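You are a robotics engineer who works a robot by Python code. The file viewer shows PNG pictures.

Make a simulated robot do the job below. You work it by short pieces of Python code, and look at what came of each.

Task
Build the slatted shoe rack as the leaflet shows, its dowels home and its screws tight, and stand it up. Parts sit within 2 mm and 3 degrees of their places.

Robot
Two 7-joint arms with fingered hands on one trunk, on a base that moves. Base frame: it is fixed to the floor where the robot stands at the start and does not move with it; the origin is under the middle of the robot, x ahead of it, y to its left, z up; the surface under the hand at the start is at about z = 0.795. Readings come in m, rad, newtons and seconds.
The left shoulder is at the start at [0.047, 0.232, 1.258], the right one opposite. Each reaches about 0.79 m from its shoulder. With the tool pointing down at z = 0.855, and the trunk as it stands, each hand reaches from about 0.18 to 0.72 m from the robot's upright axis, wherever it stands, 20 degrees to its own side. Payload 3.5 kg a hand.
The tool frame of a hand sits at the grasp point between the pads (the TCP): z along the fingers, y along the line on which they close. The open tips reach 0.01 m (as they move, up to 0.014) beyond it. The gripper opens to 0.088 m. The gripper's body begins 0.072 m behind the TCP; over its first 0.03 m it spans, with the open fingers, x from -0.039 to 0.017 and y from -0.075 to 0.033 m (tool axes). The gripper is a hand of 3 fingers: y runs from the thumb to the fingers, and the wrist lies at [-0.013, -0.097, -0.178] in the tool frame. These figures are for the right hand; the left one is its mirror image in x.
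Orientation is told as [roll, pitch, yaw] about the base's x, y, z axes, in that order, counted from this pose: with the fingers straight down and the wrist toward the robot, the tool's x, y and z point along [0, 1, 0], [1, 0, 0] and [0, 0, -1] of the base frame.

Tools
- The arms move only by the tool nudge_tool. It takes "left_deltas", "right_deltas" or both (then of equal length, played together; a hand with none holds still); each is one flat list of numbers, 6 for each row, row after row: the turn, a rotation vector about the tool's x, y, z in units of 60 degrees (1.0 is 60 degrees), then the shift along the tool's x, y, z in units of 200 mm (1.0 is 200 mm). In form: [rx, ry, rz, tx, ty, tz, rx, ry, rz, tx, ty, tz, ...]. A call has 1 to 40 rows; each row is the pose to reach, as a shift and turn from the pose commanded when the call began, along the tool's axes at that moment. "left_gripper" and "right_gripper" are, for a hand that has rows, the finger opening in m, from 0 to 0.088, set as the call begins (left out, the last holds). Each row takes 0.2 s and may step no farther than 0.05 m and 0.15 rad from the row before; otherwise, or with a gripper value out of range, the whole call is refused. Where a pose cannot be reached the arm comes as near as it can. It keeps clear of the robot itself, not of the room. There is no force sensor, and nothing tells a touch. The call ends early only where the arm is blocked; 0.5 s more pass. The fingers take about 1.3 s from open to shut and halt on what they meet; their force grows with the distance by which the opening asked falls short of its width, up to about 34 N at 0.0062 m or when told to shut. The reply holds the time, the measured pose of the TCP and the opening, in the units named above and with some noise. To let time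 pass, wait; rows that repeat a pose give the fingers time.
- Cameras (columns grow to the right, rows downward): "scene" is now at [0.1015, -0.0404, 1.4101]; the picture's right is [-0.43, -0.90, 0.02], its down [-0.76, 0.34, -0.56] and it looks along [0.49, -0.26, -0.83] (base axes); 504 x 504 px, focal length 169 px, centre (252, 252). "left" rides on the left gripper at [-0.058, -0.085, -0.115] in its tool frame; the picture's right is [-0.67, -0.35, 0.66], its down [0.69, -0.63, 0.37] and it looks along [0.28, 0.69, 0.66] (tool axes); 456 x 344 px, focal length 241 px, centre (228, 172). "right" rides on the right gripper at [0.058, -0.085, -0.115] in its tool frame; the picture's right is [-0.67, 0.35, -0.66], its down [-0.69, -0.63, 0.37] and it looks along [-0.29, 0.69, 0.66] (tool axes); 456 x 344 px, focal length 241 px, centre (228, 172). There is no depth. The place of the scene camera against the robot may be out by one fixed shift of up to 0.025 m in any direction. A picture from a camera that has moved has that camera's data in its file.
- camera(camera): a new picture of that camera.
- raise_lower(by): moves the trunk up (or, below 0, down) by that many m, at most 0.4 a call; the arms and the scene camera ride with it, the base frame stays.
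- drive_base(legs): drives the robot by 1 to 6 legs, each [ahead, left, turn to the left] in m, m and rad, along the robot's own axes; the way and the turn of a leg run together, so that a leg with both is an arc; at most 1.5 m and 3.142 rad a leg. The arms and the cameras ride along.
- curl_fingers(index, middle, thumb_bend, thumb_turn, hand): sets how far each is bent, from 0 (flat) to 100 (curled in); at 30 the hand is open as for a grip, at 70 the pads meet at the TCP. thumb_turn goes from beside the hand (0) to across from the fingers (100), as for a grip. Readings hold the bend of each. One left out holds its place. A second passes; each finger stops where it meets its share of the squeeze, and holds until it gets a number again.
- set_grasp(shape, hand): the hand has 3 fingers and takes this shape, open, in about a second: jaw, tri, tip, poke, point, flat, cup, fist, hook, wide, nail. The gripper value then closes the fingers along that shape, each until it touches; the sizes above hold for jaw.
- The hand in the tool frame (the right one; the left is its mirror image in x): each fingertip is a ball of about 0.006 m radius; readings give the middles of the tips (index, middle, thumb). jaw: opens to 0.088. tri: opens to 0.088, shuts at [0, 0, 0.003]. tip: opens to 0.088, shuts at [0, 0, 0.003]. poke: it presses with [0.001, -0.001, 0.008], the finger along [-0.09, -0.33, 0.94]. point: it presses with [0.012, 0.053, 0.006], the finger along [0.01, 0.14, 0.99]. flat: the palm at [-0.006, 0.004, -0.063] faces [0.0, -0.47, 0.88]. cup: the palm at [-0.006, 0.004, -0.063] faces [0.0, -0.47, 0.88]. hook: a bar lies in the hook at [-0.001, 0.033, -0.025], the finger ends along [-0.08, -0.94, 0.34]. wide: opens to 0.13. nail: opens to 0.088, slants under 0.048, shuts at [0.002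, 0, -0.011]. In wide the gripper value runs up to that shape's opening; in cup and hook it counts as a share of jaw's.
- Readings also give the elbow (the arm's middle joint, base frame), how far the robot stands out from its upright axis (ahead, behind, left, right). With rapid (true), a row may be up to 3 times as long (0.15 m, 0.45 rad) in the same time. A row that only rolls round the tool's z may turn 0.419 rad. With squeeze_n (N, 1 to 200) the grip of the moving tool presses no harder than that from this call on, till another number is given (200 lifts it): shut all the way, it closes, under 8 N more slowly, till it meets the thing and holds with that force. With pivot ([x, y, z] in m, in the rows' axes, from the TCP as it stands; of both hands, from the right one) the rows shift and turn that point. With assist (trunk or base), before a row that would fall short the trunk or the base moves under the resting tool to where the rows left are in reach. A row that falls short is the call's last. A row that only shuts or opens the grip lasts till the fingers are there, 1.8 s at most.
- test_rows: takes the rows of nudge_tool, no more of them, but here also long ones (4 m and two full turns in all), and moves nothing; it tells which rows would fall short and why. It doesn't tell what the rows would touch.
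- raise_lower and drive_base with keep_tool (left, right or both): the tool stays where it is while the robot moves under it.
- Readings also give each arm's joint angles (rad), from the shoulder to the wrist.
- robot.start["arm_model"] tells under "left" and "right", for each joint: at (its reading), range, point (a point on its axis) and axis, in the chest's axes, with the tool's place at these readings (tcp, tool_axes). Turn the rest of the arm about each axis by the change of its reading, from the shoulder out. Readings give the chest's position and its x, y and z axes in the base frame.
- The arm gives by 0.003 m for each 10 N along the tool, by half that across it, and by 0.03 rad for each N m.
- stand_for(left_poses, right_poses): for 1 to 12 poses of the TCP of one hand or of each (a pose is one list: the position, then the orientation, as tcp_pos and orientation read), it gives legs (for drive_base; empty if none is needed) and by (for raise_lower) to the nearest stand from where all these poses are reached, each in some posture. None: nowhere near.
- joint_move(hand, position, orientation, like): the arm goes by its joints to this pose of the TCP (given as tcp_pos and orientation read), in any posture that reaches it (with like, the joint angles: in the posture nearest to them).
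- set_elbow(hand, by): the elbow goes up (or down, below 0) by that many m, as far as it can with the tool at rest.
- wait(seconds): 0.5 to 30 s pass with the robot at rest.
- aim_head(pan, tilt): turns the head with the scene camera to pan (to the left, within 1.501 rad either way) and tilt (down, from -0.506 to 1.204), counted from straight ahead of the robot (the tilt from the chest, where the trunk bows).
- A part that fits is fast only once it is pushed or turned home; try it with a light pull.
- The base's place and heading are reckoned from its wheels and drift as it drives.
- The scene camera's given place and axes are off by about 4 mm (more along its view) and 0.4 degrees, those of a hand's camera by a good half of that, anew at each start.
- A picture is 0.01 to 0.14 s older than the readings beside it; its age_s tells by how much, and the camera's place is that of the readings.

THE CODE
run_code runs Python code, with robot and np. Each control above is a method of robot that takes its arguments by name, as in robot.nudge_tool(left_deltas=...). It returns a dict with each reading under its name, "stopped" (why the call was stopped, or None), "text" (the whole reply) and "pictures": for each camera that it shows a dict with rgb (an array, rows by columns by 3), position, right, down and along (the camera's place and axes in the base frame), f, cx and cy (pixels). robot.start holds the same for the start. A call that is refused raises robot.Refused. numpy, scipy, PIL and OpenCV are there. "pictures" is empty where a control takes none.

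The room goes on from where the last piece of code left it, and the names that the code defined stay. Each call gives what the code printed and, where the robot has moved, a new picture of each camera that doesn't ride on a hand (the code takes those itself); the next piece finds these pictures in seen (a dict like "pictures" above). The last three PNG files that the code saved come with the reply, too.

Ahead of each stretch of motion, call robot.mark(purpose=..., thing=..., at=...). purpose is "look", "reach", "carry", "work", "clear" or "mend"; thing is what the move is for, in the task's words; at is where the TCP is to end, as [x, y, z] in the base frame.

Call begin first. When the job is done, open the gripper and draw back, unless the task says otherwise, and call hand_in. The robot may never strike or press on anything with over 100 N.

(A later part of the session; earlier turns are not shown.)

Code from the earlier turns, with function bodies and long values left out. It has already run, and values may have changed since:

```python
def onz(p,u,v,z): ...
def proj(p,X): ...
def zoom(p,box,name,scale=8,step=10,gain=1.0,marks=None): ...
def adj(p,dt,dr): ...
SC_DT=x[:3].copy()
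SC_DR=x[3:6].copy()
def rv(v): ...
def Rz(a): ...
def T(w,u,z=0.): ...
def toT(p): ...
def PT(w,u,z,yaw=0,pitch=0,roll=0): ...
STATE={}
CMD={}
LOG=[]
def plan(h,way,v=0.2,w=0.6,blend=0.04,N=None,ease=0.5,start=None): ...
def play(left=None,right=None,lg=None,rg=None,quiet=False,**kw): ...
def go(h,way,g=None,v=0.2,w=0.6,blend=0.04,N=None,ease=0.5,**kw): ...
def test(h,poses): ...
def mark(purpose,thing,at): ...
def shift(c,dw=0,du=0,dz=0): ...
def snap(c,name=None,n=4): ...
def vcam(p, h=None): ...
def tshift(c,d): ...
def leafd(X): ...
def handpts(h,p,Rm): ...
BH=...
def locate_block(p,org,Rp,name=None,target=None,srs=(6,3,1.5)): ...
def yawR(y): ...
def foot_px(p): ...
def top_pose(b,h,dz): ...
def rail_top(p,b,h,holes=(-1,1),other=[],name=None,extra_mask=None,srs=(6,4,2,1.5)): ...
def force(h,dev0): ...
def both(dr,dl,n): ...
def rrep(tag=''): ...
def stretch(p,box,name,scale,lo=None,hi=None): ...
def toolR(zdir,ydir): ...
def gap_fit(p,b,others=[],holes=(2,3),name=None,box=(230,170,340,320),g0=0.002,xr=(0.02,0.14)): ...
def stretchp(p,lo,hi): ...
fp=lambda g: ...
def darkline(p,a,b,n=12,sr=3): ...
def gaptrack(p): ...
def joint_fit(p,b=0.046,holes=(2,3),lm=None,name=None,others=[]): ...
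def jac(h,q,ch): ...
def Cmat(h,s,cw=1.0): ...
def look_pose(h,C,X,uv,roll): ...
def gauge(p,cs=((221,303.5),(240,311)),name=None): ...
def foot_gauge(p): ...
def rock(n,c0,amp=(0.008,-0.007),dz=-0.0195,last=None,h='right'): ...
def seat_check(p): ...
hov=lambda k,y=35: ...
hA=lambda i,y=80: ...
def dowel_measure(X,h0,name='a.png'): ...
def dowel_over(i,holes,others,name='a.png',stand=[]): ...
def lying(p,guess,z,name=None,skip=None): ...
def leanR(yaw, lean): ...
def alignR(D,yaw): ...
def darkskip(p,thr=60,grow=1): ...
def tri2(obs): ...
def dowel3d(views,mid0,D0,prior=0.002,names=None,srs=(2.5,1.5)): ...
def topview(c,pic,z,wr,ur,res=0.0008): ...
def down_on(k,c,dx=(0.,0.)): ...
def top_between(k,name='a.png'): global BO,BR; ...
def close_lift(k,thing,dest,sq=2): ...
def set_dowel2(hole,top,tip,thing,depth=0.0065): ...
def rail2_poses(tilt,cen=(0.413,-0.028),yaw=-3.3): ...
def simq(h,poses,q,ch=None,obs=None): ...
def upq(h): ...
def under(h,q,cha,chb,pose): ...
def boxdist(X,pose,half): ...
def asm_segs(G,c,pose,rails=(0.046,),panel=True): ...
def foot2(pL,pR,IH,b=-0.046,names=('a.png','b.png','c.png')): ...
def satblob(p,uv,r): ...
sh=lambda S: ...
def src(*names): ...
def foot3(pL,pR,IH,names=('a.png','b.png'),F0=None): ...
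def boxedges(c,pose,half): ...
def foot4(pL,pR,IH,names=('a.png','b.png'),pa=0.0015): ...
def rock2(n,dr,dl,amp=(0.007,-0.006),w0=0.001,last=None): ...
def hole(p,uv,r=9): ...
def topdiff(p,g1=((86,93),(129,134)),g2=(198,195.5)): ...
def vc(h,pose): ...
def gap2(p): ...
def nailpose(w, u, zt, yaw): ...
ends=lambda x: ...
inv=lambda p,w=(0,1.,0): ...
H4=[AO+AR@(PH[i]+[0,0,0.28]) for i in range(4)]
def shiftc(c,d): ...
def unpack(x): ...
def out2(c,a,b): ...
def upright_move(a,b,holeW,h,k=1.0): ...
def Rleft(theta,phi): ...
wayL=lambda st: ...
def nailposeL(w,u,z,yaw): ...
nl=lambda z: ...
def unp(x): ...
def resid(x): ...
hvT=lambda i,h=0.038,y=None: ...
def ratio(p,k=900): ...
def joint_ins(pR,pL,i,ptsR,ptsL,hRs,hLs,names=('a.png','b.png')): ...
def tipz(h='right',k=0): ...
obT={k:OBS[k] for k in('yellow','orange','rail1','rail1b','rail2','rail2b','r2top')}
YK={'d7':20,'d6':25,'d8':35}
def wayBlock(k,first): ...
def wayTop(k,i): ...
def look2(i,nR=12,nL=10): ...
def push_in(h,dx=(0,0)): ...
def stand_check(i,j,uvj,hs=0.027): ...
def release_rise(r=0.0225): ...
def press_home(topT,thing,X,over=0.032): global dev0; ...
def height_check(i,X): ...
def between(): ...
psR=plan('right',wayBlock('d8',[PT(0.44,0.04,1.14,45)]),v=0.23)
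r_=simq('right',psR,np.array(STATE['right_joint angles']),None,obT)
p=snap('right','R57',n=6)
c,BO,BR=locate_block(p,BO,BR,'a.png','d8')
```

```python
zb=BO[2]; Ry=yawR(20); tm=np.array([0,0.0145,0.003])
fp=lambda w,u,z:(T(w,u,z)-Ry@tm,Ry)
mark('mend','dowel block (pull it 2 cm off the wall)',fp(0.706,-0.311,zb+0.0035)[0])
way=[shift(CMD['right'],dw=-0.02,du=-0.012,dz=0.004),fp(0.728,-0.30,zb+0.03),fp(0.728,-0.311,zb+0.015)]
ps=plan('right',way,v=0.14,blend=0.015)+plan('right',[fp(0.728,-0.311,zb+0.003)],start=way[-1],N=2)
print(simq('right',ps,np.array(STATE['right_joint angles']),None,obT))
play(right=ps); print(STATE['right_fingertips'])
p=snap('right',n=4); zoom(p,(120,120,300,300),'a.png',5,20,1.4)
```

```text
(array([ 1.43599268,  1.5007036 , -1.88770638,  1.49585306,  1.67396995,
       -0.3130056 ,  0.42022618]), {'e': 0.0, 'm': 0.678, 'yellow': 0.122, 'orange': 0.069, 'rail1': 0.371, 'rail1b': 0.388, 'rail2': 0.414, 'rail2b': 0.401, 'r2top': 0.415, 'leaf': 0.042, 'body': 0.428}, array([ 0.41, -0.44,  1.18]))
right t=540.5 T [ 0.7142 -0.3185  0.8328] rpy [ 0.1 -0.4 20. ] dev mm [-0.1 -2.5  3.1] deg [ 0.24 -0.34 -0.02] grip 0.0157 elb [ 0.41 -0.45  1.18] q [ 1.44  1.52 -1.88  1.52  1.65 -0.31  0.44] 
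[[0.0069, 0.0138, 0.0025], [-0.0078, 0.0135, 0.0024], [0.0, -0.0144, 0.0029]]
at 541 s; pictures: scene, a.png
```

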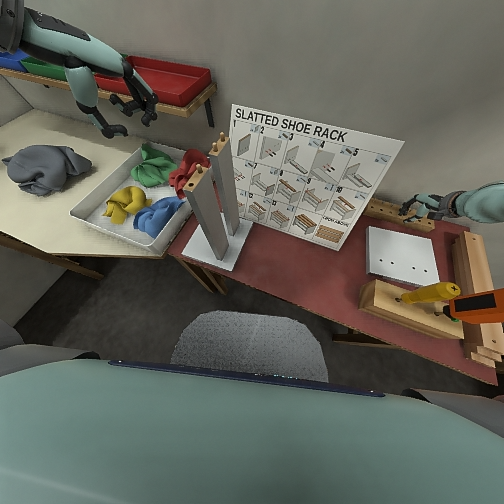

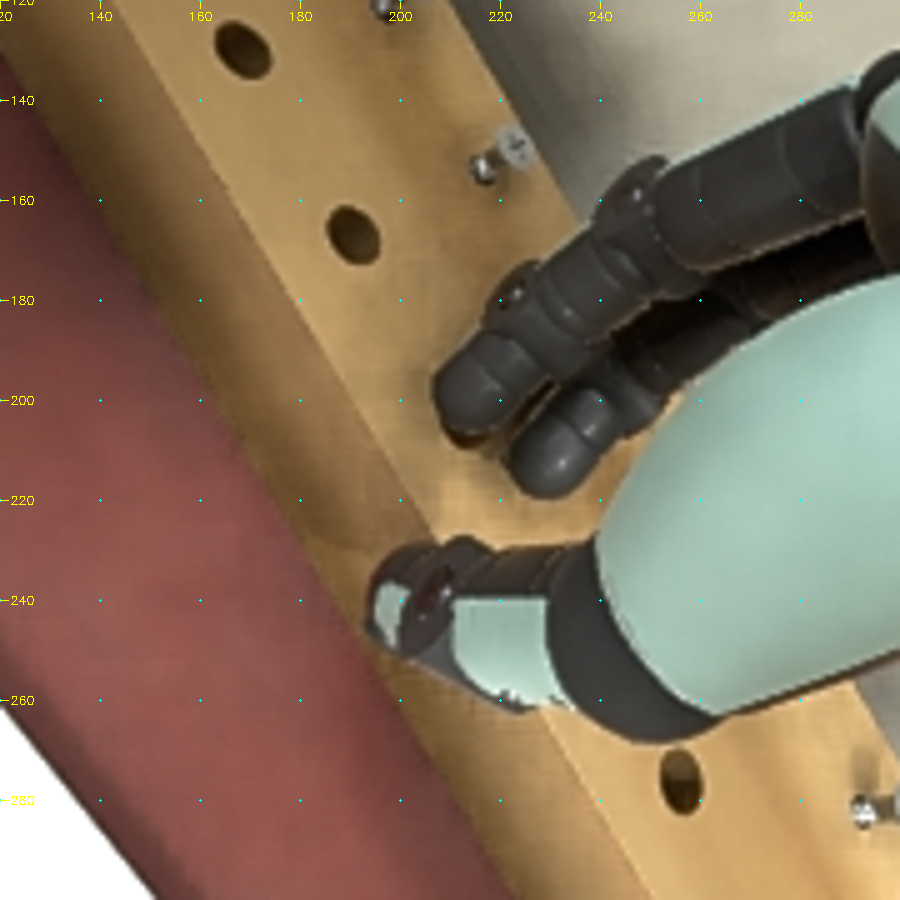

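```python
c1=shift(CMD['right'],dw=-0.023,dz=-0.0005); go('right',[c1],v=0.03)
BO_old=BO.copy(); BO=BO+T(-0.022,0,0)
mark('reach','dowel (d8 in the block)',hov('d8',30)[0])
go('right',[shift(c1,dz=0.03),shift(hov('d8',30),dw=-0.01,du=-0.03,dz=0.006),hov('d8',30)],v=0.12,blend=0.012); print(STATE['right_fingertips'])
p=snap('right','R58',n=6); c,BO,BR=locate_block(p,BO,BR,'a.png','d8'); print(toT(BO))
```

```text
right t=542.9 T [ 0.6925 -0.3177  0.8315] rpy [-0.1 -0.5 20.2] dev mm [ 1.2 -1.7  2.3] deg [ 0.12 -0.5   0.21] grip 0.0151 elb [ 0.39 -0.46  1.19] q [ 1.43  1.58 -1.88  1.63  1.42 -0.31  0.65] 
right t=546.0 T [ 0.7334 -0.2229  0.8578] rpy [ 0.1 -0.2 30. ] dev mm [-1.  -2.   0.1] deg [ 0.14 -0.12  0.01] grip 0.0157 elb [ 0.44 -0.41  1.18] q [ 1.57  1.38 -1.87  1.52  1.73 -0.43  0.39] 
[[0.0069, 0.0138, 0.0025], [-0.0068, 0.0145, 0.0032], [0.0, -0.0144, 0.0029]]
 fit [ 0.7027 -0.2201  0.8224] yaw 1.44 sd mm [3.75 0.82 4.89] blobs [] edges [(21, -0.1), (4, 0.0)]
[ 0.70273681 -0.22010562  0.82244961]
at 546 s; pictures: scene, a.png
```

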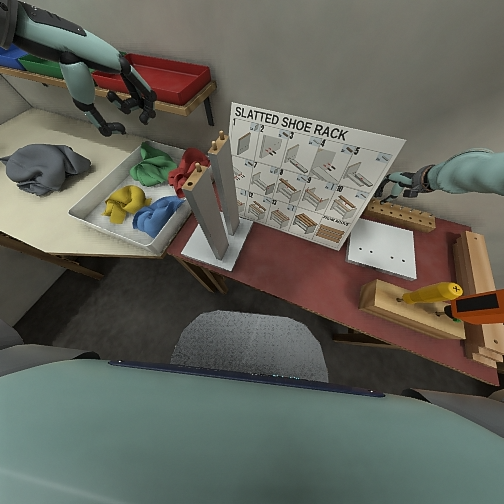

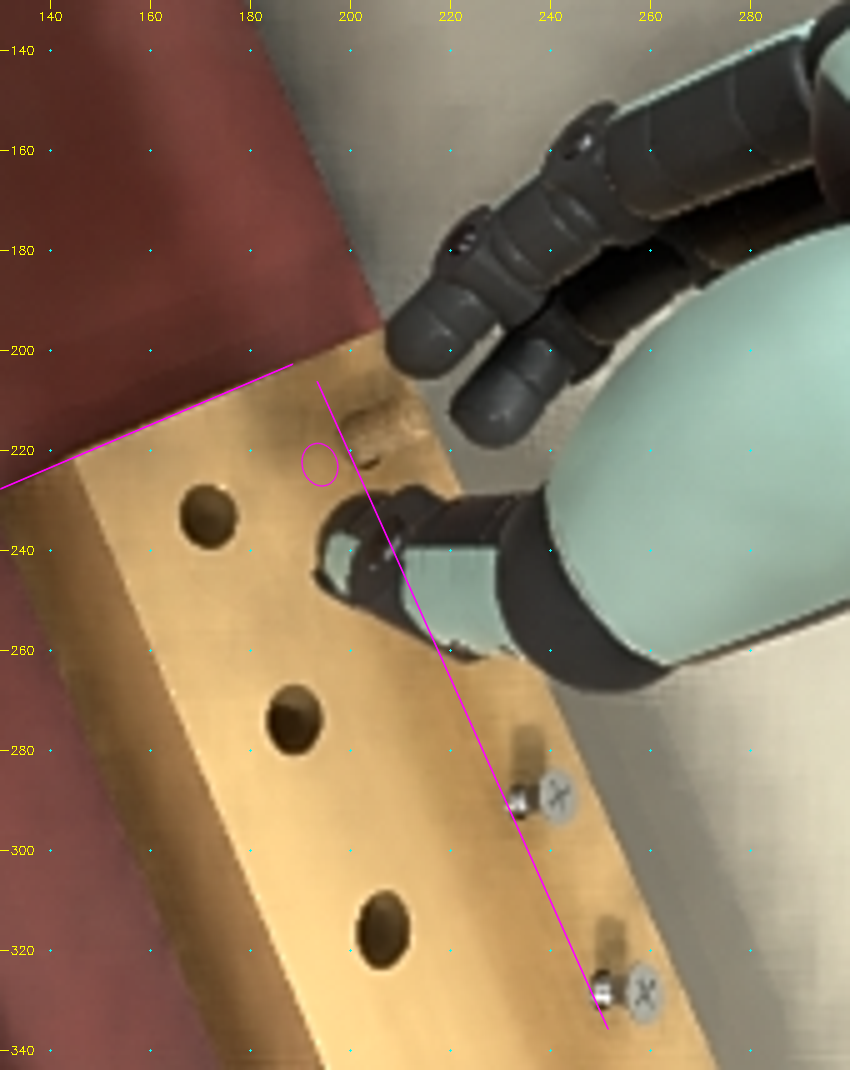

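```python
pS=snap('scene',n=8); zoom(pS,(310,150,504,350),'a.png',5,20,1.3); zoom(p,(0,0,456,344),'b.png',2,50,1.2)
for r_ in LOG[-4:]: print(r_['clock'],r_['stopped'],r_['text'][:300].replace('\n',' | '))
```

```text
538.3 None clock: 538.3 | left_tcp_pos: [0.4541, 0.156, 1.1367] | left_orientation: [0.003, -0.001, -0.715] | left_grip_width: 0.0236 | left_shape: nail | left_bend: [70.0, 93.0, 50.0, 100.0] | left_fingertips: [[-0.0011, 0.0177, -0.01], [0.0068, -0.0033, -0.0396], [-0.0021, -0.0179, -0.0121]] | left_joint angles: [2.073, 1
540.5 None clock: 540.5 | left_tcp_pos: [0.4546, 0.1559, 1.1361] | left_orientation: [0.002, -0.001, -0.715] | left_grip_width: 0.0236 | left_shape: nail | left_bend: [70.0, 93.0, 50.0, 100.0] | left_fingertips: [[-0.0011, 0.0177, -0.01], [0.0068, -0.0033, -0.0396], [-0.0021, -0.0179, -0.0121]] | left_joint angles: [2.07, 1
542.9 None clock: 542.9 | left_tcp_pos: [0.4551, 0.1559, 1.1362] | left_orientation: [0.003, -0.001, -0.715] | left_grip_width: 0.0236 | left_shape: nail | left_bend: [70.0, 93.0, 50.0, 100.0] | left_fingertips: [[-0.0011, 0.0177, -0.01], [0.0068, -0.0033, -0.0396], [-0.0021, -0.0179, -0.0121]] | left_joint angles: [2.072, 
546.0 None clock: 546.0 | left_tcp_pos: [0.4568, 0.1558, 1.1354] | left_orientation: [0.003, 0.001, -0.715] | left_grip_width: 0.0236 | left_shape: nail | left_bend: [70.0, 93.0, 50.0, 100.0] | left_fingertips: [[-0.0011, 0.0177, -0.01], [0.0068, -0.0033, -0.0396], [-0.0021, -0.0179, -0.0121]] | left_joint angles: [2.079, 1
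at 546 s; pictures: a.png, b.png
```

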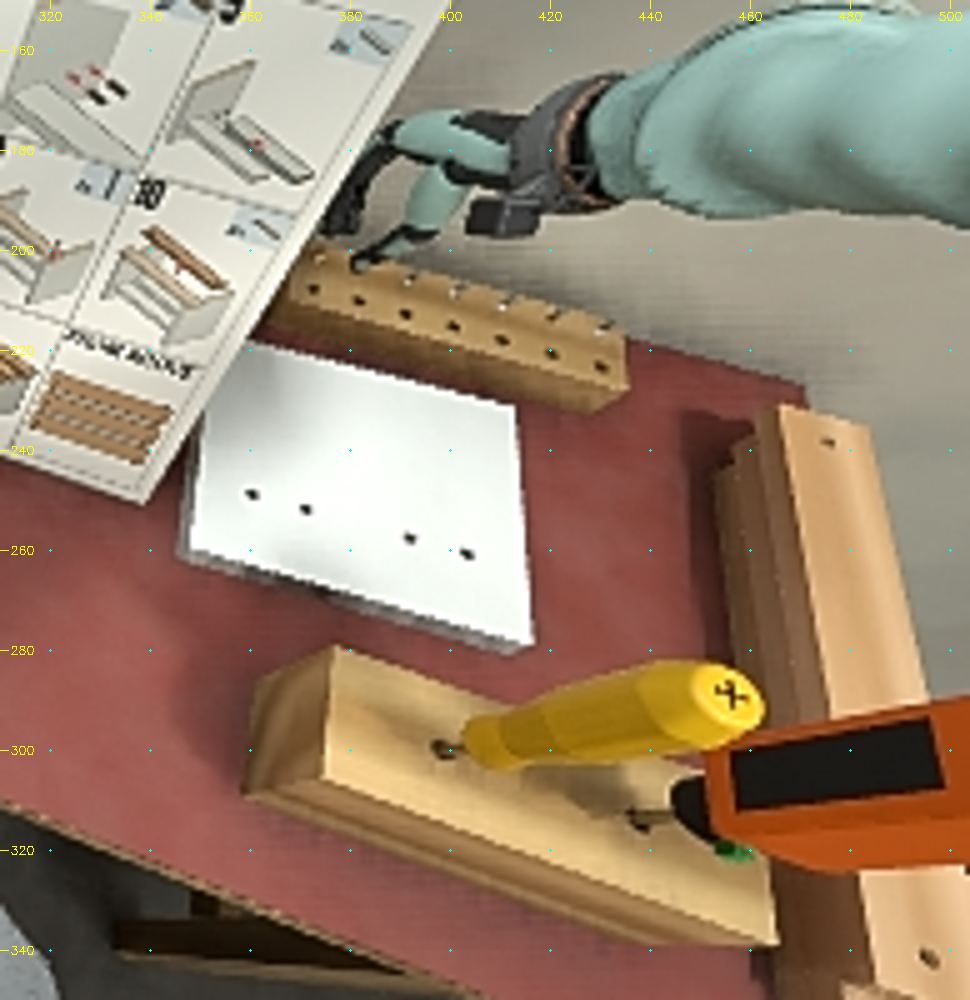

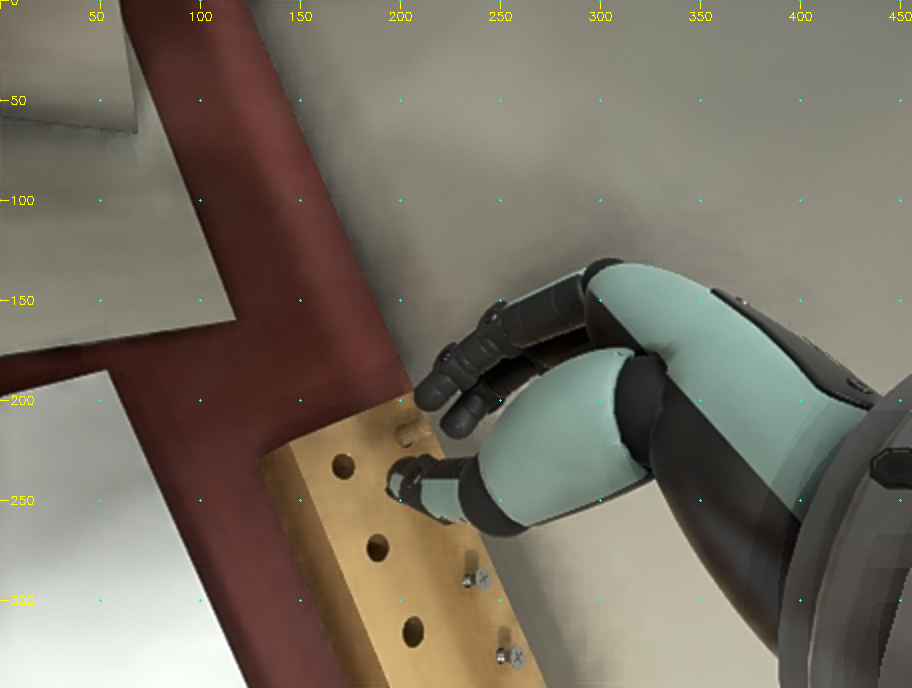

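```python
c,BO,BR=locate_block(p,BO_old,Rz(np.radians(-17+0.3)) if False else BR,'a.png','d8'); print(toT(BO),toT(BO_old))
cS=adj(pS,SC_DT,SC_DR)
for uv in((413,231),(416.8,278.3),(348,260)): print('B corner',toT(onz(cS,*uv,0.8135)).round(3))
print('B far-left by hand cam',toT(onz(c,53.5,185,0.8135)).round(4),toT(onz(c,124,343,0.8135)).round(4),toT(onz(c,0,199,0.8135)).round(4))
print('leaflet back foot',toT(onz(c,118,160,0.7955)).round(4),toT(onz(c,0,178,0.7955)).round(4))
print(LOG[-1]['text'][300:]); print(LOG[-2]['right_fingertips'],LOG[-2]['right_bend'])
```

```text
fit [ 0.7313 -0.2189  0.8124] yaw 0.57 sd mm [0.61 0.18 1.03] blobs [] edges [(24, -0.0), (15, 0.0), (24, 0.0)]
[ 0.73128346 -0.21885762  0.81244367] [ 0.72643173 -0.22109188  0.8236994 ]
B corner [ 0.671 -0.35   0.814]
B corner [ 0.503 -0.359  0.814]
B corner [ 0.488 -0.171  0.814]
B far-left by hand cam [ 0.6675 -0.1654  0.8135] [ 0.6731 -0.2631  0.8135] [ 0.644  -0.167   0.8135]
leaflet back foot [ 0.7179 -0.1505  0.7955] [ 0.6485 -0.1494  0.7955]
.688, -1.401, 2.243, 2.264, -1.251, 0.693]
left_elbow: [0.2198, 0.4526, 1.2697]
right_tcp_pos: [0.6362, -0.4276, 0.8578]
right_orientation: [0.001, -0.003, 0.227]
right_grip_width: 0.0157
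right_shape: tri
right_bend: [62.0, 63.0, 64.0, 100.0]
right_fingertips: [[0.0069, 0.0138, 0.0025], [-0.0068, 0.0145, 0.0032], [0.0, -0.0144, 0.0029]]
right_joint angles: [1.567, 1.384, -1.871, 1.515, 1.731, -0.426, 0.394]
right_elbow: [0.3003, -0.5186, 1.1844]
right joints allow a turn about the tool's z of: [0.0, 0.0]
trunk travel left (down, up): [-0.211, 0.243]
robot x, y, heading: [0.0471, -0.0372, -0.002]
stands out: [0.637, 0.264, 0.567, 0.551]
chest position: [0.0699, -0.0404, 1.1339]
chest axes: [[0.9873, -0.0024, -0.1587], [0.0024, 1.0, 0.0003], [0.1587, -0.0007, 0.9873]]
head pan, tilt: [0.099, 0.951]
[[0.0069, 0.0138, 0.0025], [-0.0068, 0.0145, 0.0032], [0.0, -0.0144, 0.0029]] [62.0, 63.0, 64.0, 100.0]
at 546 s; pictures: a.png
```

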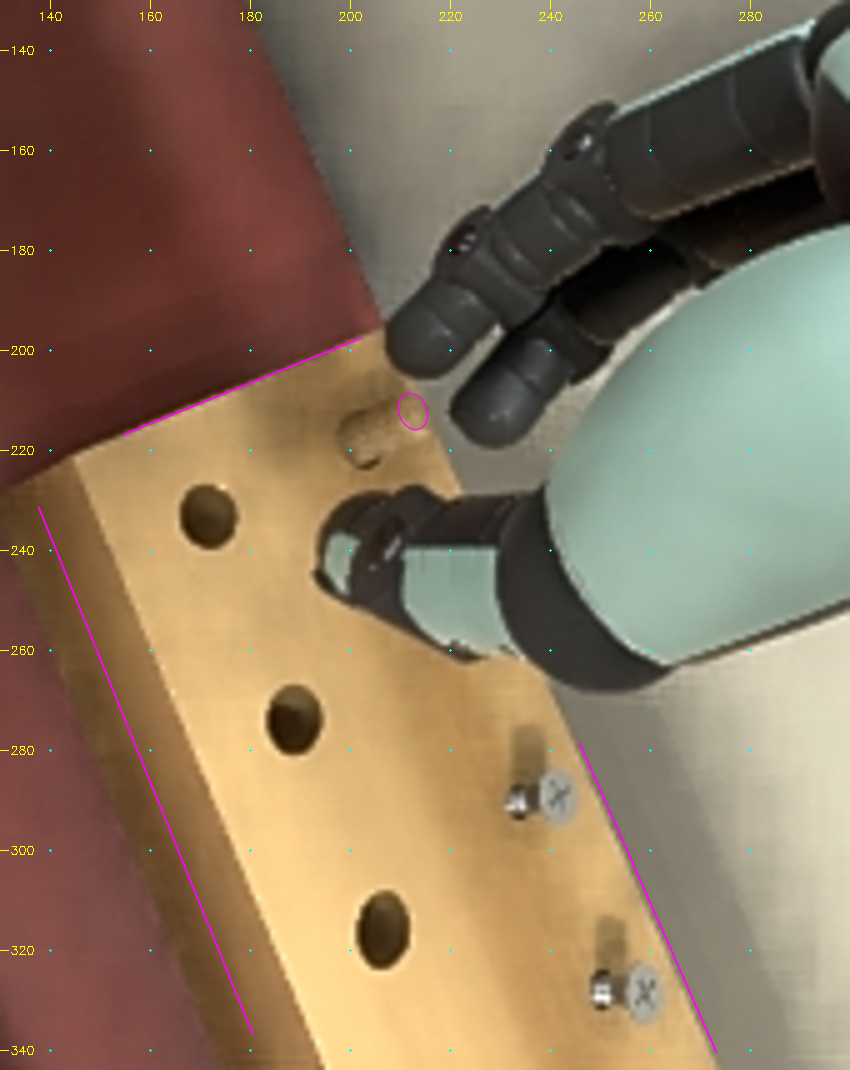

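```python
hs=[hole(p,uv,9) for uv in((171.8,233.3),(188.8,273.8),(206.7,316))]; P3=[onz(c,*h,0.8237) for h in hs]; print([toT(x).round(4) for x in P3])
print(BH['d2'],BR)
e=(P3[2]-P3[0]); e/=np.linalg.norm(e); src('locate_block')
```

```text
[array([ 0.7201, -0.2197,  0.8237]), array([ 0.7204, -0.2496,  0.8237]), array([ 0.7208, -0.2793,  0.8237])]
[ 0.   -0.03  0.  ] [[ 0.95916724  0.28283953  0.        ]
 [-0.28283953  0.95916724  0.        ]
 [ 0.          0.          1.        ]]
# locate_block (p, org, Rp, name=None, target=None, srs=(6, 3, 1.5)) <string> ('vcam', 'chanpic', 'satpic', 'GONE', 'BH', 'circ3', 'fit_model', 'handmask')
at 546 s; pictures: none, as the robot has not moved
```

```python
BO=P3[0].copy(); ang=np.arctan2(-e[0],e[1])+np.pi; BR=Rz(np.arctan2(e[0],-e[1])); print(toT(BO+BR@BH['d3']).round(4))
c,BO,BR=locate_block(p,BO,BR,None,'d8'); X8=BO+BR@BH['d8']; print(toT(X8))
Rl5=rv(T(0,1,0)*np.radians(-5))@yawR(30); print(toT(Rl5[:,2]))
offR=CMD['right'][0]-c['tool'][0]
g8=(X8+[0,0,0.0103]-Rl5@np.array([0.0005,0,0])+T(-0.0003,0,0)+offR,Rl5)
go('right',[shift(g8,dz=0.02),shift(g8,dz=0.012),g8],v=0.06,blend=0.005,g=0.016)
p=between()
```

```text
[ 0.7208 -0.2797  0.8237]
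 fit [ 0.7201 -0.2196  0.8238] yaw 1.02 sd mm [0.19 0.11 0.39] blobs [[0.0, -0.1], [0.3, -0.1], [0.6, 0.2]] edges [(24, 0.1), (11, -0.0), (23, -0.3), (24, 0.0)]
[ 0.75006216 -0.21909362  0.82377578]
[ 8.71557427e-02 -7.62462545e-19 -9.96194698e-01]
right t=547.4 T [ 0.752  -0.2187  0.8359] rpy [-2.6 -4.2 30.2] dev mm [ 1.  -1.2  1.9] deg [-0.14  0.09  0.14] grip 0.0157 elb [ 0.45 -0.4   1.17] q [ 1.51  1.32 -1.88  1.46  1.45 -0.3   0.58] 
[[0.0069, 0.0138, 0.0025], [-0.0068, 0.0145, 0.0032], [0.0, -0.0144, 0.0029]]
at 547 s; pictures: scene, a.png
```

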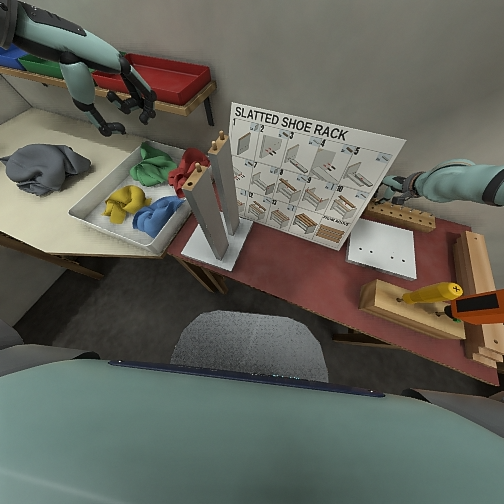

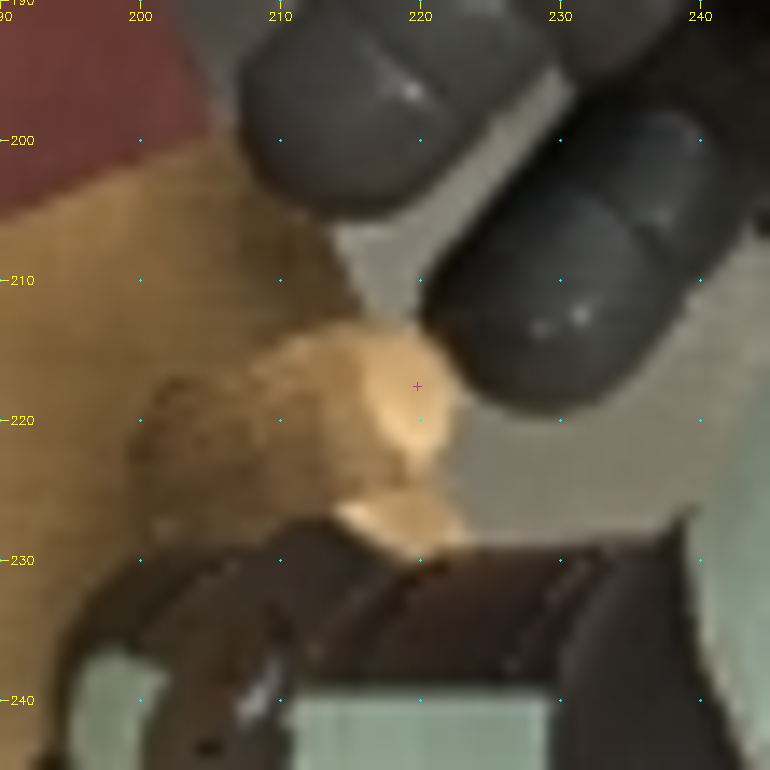

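```python
play(right=[shift(CMD['right'],dz=-0.0012)],quiet=True)
pk=close_lift('d8','dowel (to the near rail\'s near hole)',H4[0]+[0,0,0.021])
```

```text
right t=549.4 T [ 0.75   -0.2182  0.8334] rpy [-2.6 -4.2 30.2] dev mm [-1.1 -0.6  0.6] deg [-0.14  0.09  0.14] grip 0.0028 elb [ 0.45 -0.4   1.17] q [ 1.51  1.32 -1.88  1.46  1.44 -0.3   0.58] 
[[0.0063, 0.0043, 0.0024], [-0.0079, 0.005, 0.0028], [-0.0005, -0.0104, 0.0023]]
right t=551.2 T [ 0.7508 -0.2189  0.8689] rpy [-2.6 -4.2 30.2] dev mm [-0.2 -1.3  1.1] deg [-0.14  0.09  0.14] grip 0.0012 elb [ 0.44 -0.41  1.19] q [ 1.58  1.38 -1.87  1.51  1.55 -0.38  0.52] 
[[0.0063, 0.0043, 0.0024], [-0.0079, 0.005, 0.0028], [0.0002, -0.0098, 0.0034]]
 dowel top [-0.0004 -0.0016 -0.0037] tip [ 0.0004 -0.0001  0.0263] n 19 rms 0.40
at 551 s; pictures: scene, a.png
```

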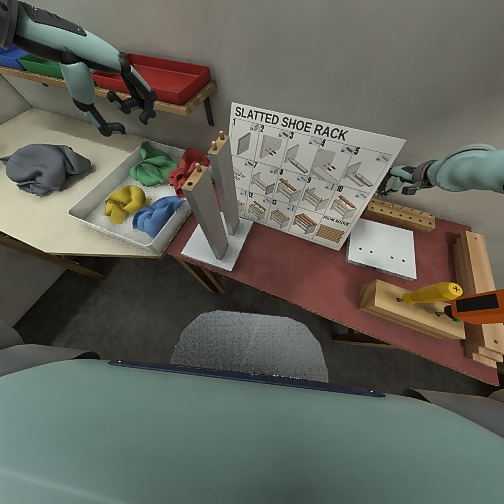

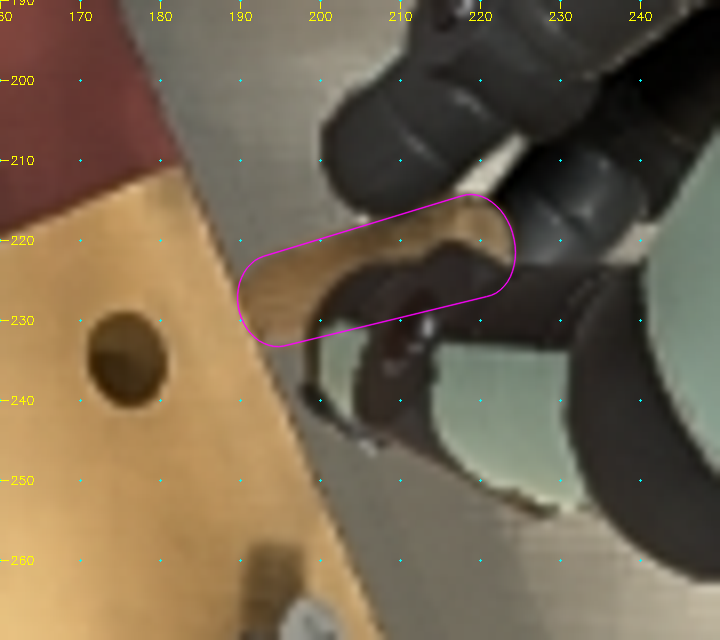

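```python
for yt in(58,70,80):
    way=[(X8+T(-0.06,-0.025,0.12),yawR(30)),PT(0.56,-0.18,1.07,28),(H4[0]+T(0.03,-0.10,0.05),yawR(50)),hvT(0,y=yt)]
    ps=plan('right',way,v=0.2); r_=simq('right',ps,np.array(STATE['right_joint angles']),None,obT); print(yt,len(ps),r_[0].round(2),r_[1:])
test('right',ps)
```

```text
58 21 [ 2.41  0.67 -1.47  1.97  1.96 -1.21  1.57] ({'e': 0.0, 'm': 0.107, 'yellow': 0.135, 'orange': 0.094, 'rail1': 0.012, 'rail1b': 0.026, 'rail2': 0.074, 'rail2b': 0.102, 'r2top': 0.068, 'leaf': 0.029, 'body': 0.088}, array([ 0.42, -0.17,  1.36]))
70 21 [ 2.31  0.7  -1.4   1.97  1.97 -1.16  1.3 ] ({'e': 0.0, 'm': 0.106, 'yellow': 0.135, 'orange': 0.094, 'rail1': 0.012, 'rail1b': 0.026, 'rail2': 0.074, 'rail2b': 0.103, 'r2top': 0.069, 'leaf': 0.029, 'body': 0.09}, array([ 0.44, -0.18,  1.34]))
80 22 [ 2.22  0.71 -1.34  1.94  2.02 -1.13  1.05] ({'e': 0.0, 'm': 0.105, 'yellow': 0.135, 'orange': 0.094, 'rail1': 0.012, 'rail1b': 0.026, 'rail2': 0.074, 'rail2b': 0.105, 'r2top': 0.069, 'leaf': 0.028, 'body': 0.091}, array([ 0.45, -0.18,  1.32]))
every row is in reach
right fingertips at the last pose, as now bent (base frame): [[0.396, 0.077, 1.128], [0.41, 0.071, 1.128], [0.396, 0.061, 1.128]]
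at 551 s; pictures: scene
```

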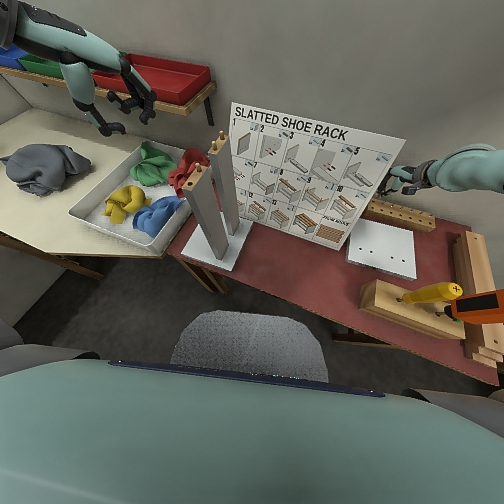

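```python
way=[(X8+T(-0.06,-0.03,0.12),yawR(30)),PT(0.56,-0.19,1.07,28),(H4[0]+T(0.02,-0.10,0.05),yawR(50)),shift(hvT(0,y=62),dw=-0.001,du=0.002)]
play(right=plan('right',way,v=0.2)); print(STATE['right_fingertips'])
pR,pL=look2(0)
```

```text
right t=556.5 T [0.3616 0.1867 1.132 ] rpy [ 0.1  0.  62. ] dev mm [-0.5 -1.   1.5] deg [ 0.05  0.1  -0.02] grip 0.0012 elb [ 0.42 -0.17  1.35] q [ 2.38  0.68 -1.44  1.98  1.97 -1.2   1.49] 
[[0.0063, 0.0043, 0.0024], [-0.008, 0.0037, 0.0043], [-0.0004, -0.0103, 0.0025]]
at 557 s; pictures: scene, a.png, b.png, c.png
```

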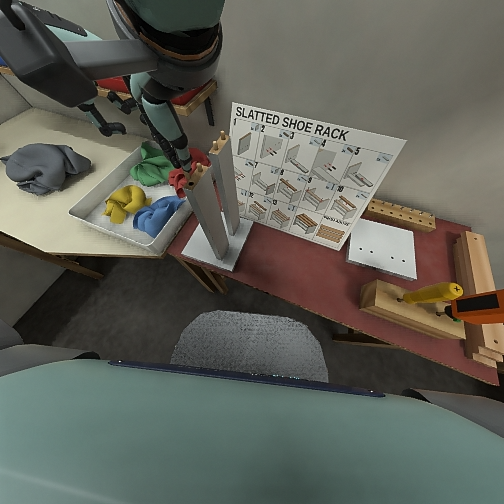

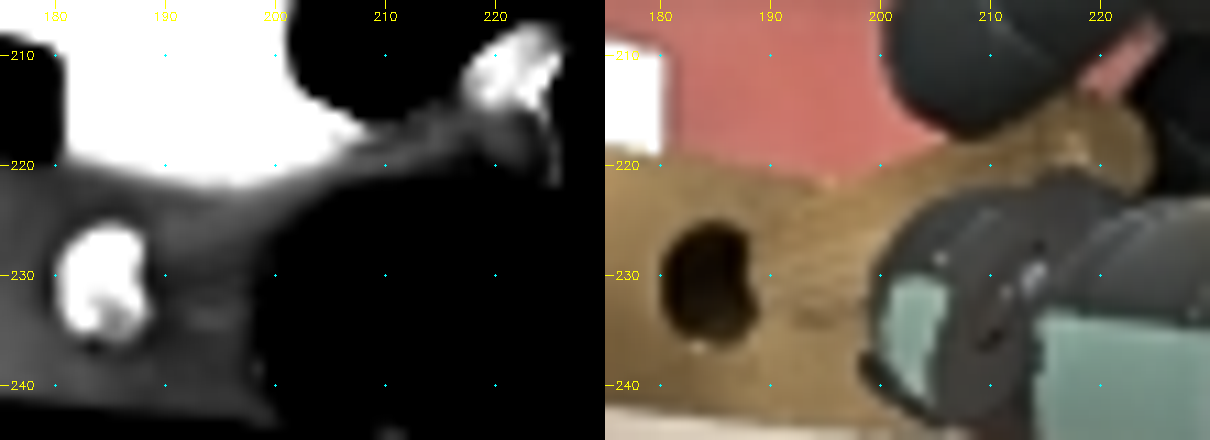

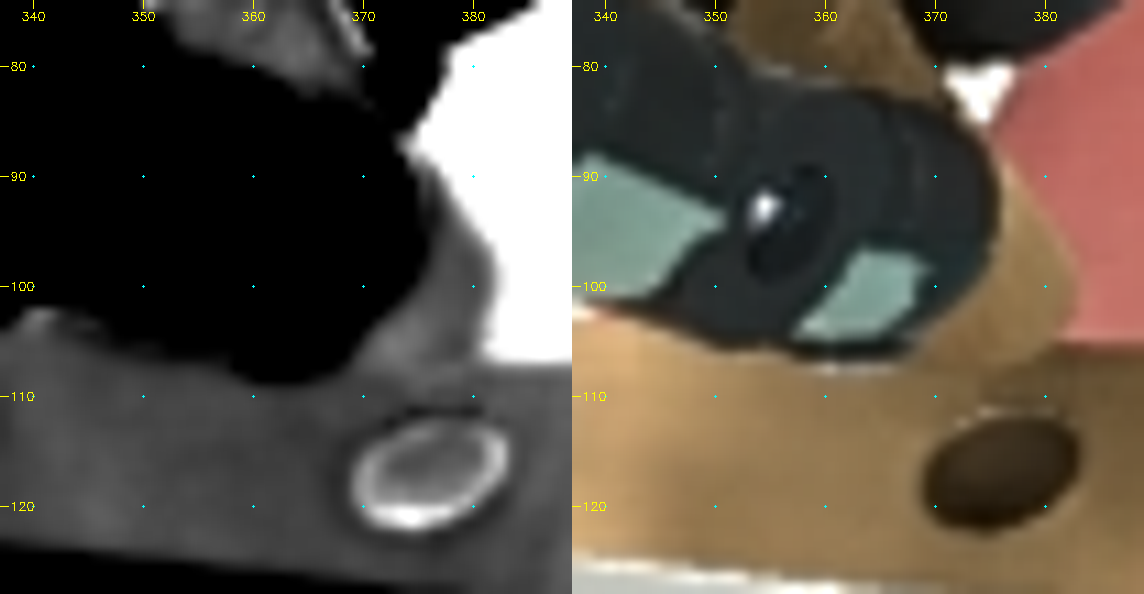

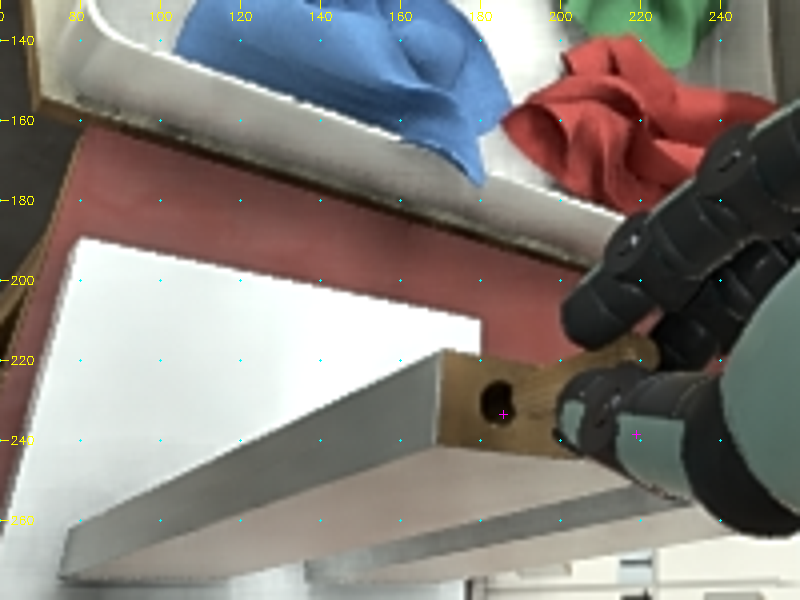

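```python
ptsR=np.array([[187.7,229],[189,233.3],[188.3,226],[197,221.7],[205,217.7],[225,219.5],[222,214.5],[219,213.5]])
ptsL=np.array([[375.5,87],[379,92],[382.3,97],[383.2,100.5],[381.3,105],[367,75],[370.5,81]])
top,tip,ht,dh=joint_ins(pR,pL,0,ptsR,ptsL,{0:np.array([184.8,230.8])},{0:hole(pL,(376,117),11)},names=('d.png','e.png'))
d=ht-tip; assert np.abs(d[:2]).max()<0.007
c0=CMD['right']; mark('work','dowel (into the near rail\'s near hole)',tshift(c0,d+[0,0,0.0065])[0])
go('right',[tshift(c0,d-[0,0,0.0035])],N=2); print(STATE['right_fingertips'])
pR,pL=look2(0)
```

```text
top [-0.6 -0.6 -4.4] tip [ 1.7 -3.3 25.4] hole [ 0.9 -0.5 37. ] hole-tip [-0.8  2.8 11.6] cam off [-1.   0.1 -0.5] dh [-2.6  1.   2.5] rms 0.63
right t=557.2 T [0.3634 0.1878 1.1238] rpy [ 0.1  0.  62. ] dev mm [-0.8 -1.9  1.3] deg [ 0.05  0.1  -0.02] grip 0.0012 elb [ 0.43 -0.17  1.35] q [ 2.37  0.67 -1.45  1.98  1.94 -1.19  1.5 ] 
[[0.0063, 0.0043, 0.0024], [-0.008, 0.0037, 0.0043], [-0.0004, -0.0103, 0.0025]]
at 557 s; pictures: scene, a.png, b.png, c.png
```

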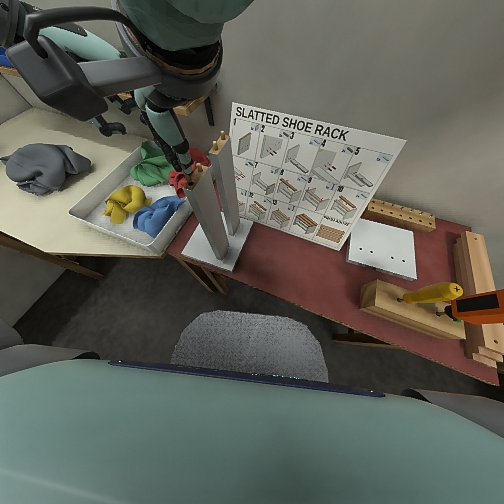

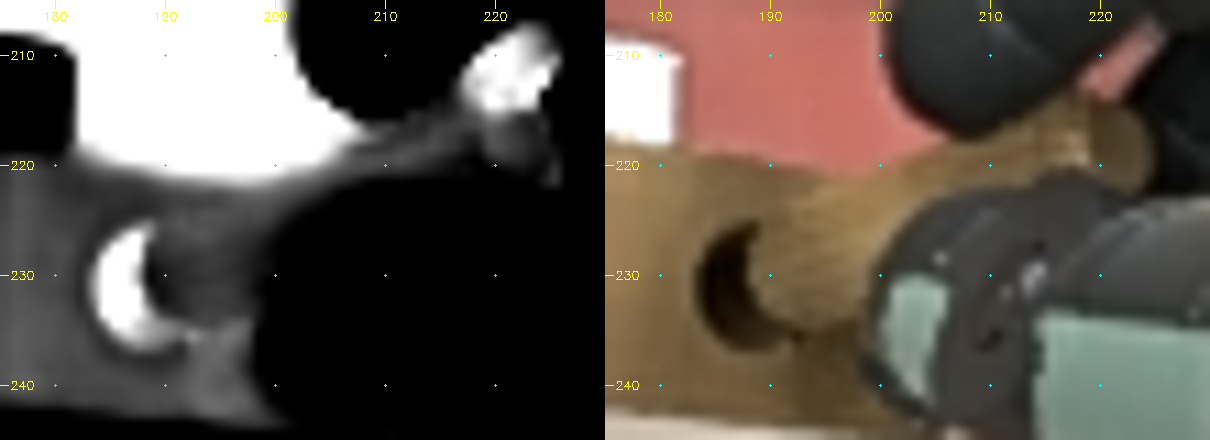

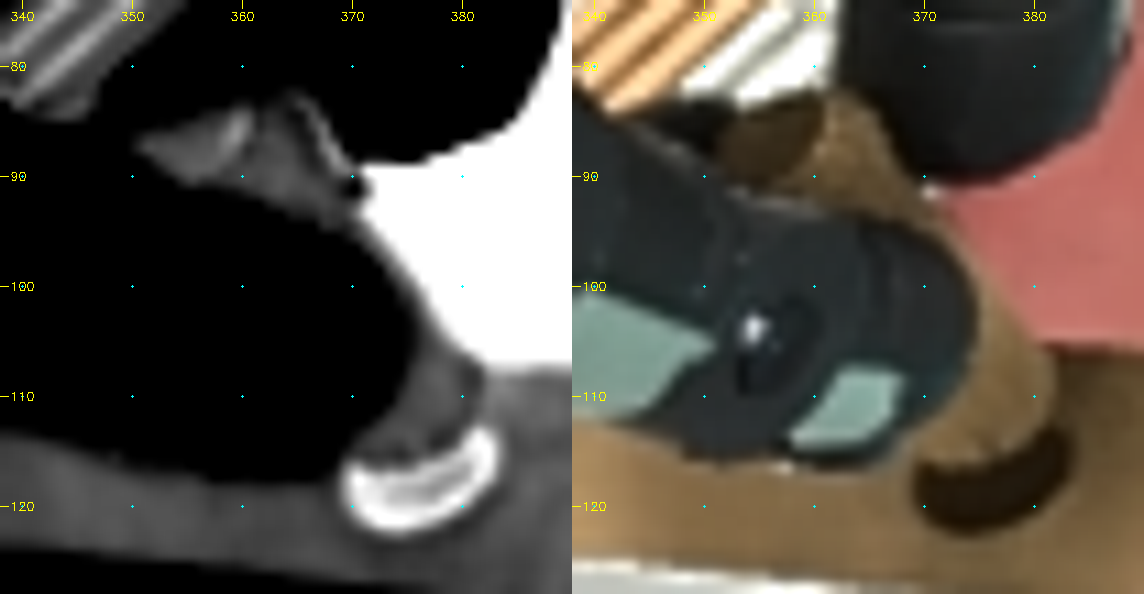

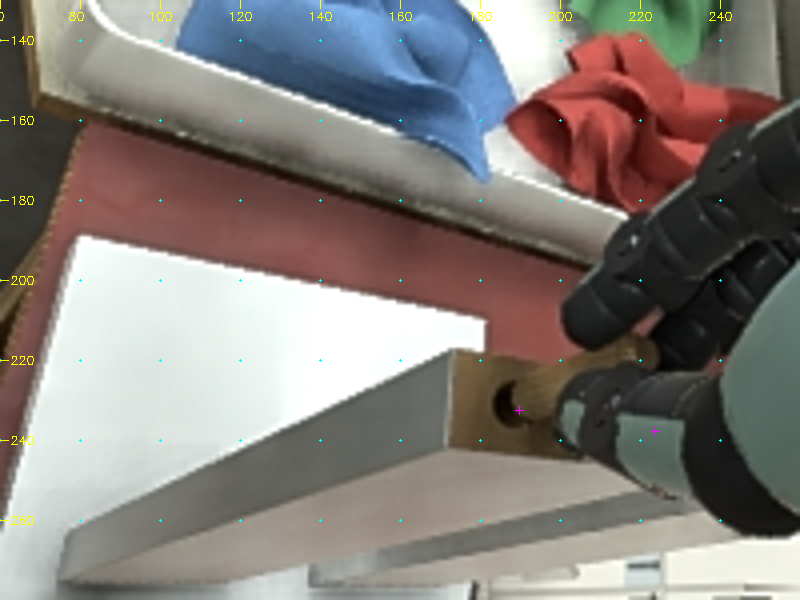

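```python
def solve_off(i,dR,dL_):
    cR_=vcam(pR); cL_=vcam(pL); Rt=cR_['tool'][1]; X=H4[i]+dh
    J=np.vstack([np.array([(proj(c_,X+Rt[:,k]*1e-3)-proj(c_,X)) for k in range(3)]).T for c_ in(cR_,cL_)]); y=np.r_[dR,dL_]; x=np.linalg.lstsq(J,y,rcond=None)[0]; print('off mm',x.round(2),'res',(J@x-y).round(2)); return x*1e-3
o=solve_off(0,(-4.5,1.7),(1.4,6.2))
push_in(o[2],o[:2])
pR,pL,X=stand_check(0,None,None)
```

```text
off mm [-0.41  0.67  7.11] res [-0.14 -0.03 -0.09 -0.07]
right t=558.7 T [0.3637 0.1873 1.1098] rpy [ 0.  0. 62.] dev mm [ 1.1 -2.   1.2] deg [ 0.    0.   -0.02] grip 0.0015 elb [ 0.43 -0.17  1.35] q [ 2.35  0.66 -1.46  2.01  1.89 -1.17  1.53] 
[[0.0063, 0.0043, 0.0024], [-0.0085, 0.003, 0.0035], [-0.0011, -0.0102, 0.0025]]
top in tool [  2.5  -2.1 -12.2]
at 559 s; pictures: scene, a.png, b.png
```

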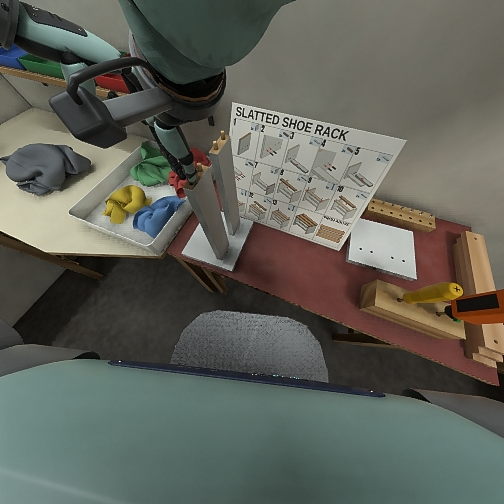

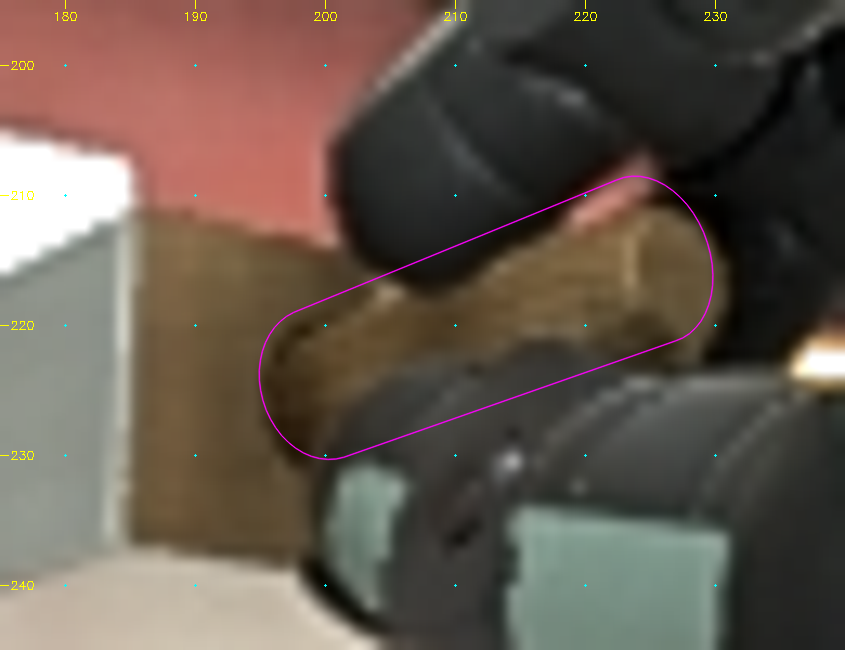

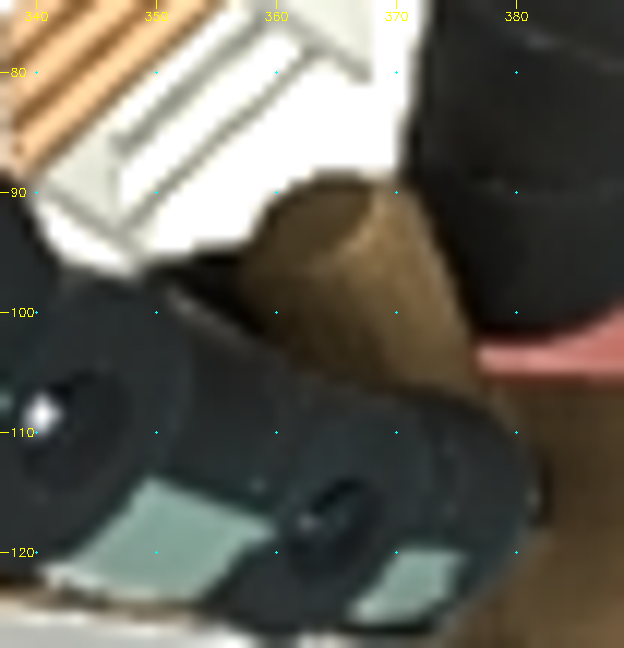

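```python
release_rise(0.0245); print(STATE['right_fingertips'])
pR=snap('right',n=8); pL=snap('left',n=6); zoom(pR,(160,200,240,250),'a.png',12,10,1.7); zoom(pL,(335,70,395,130),'b.png',12,10,1.9)
```

```text
right t=561.1 T [0.3614 0.1874 1.1341] rpy [ 0.1  0.  62. ] dev mm [-1.2 -1.9  1. ] deg [ 0.05  0.1  -0.02] grip 0.0139 elb [ 0.42 -0.17  1.36] q [ 2.38  0.68 -1.44  1.96  1.98 -1.2   1.48] 
[[0.0069, 0.0116, 0.0028], [-0.0077, 0.0127, 0.0026], [-0.0002, -0.0142, 0.0016]]
at 561 s; pictures: scene, a.png, b.png
```

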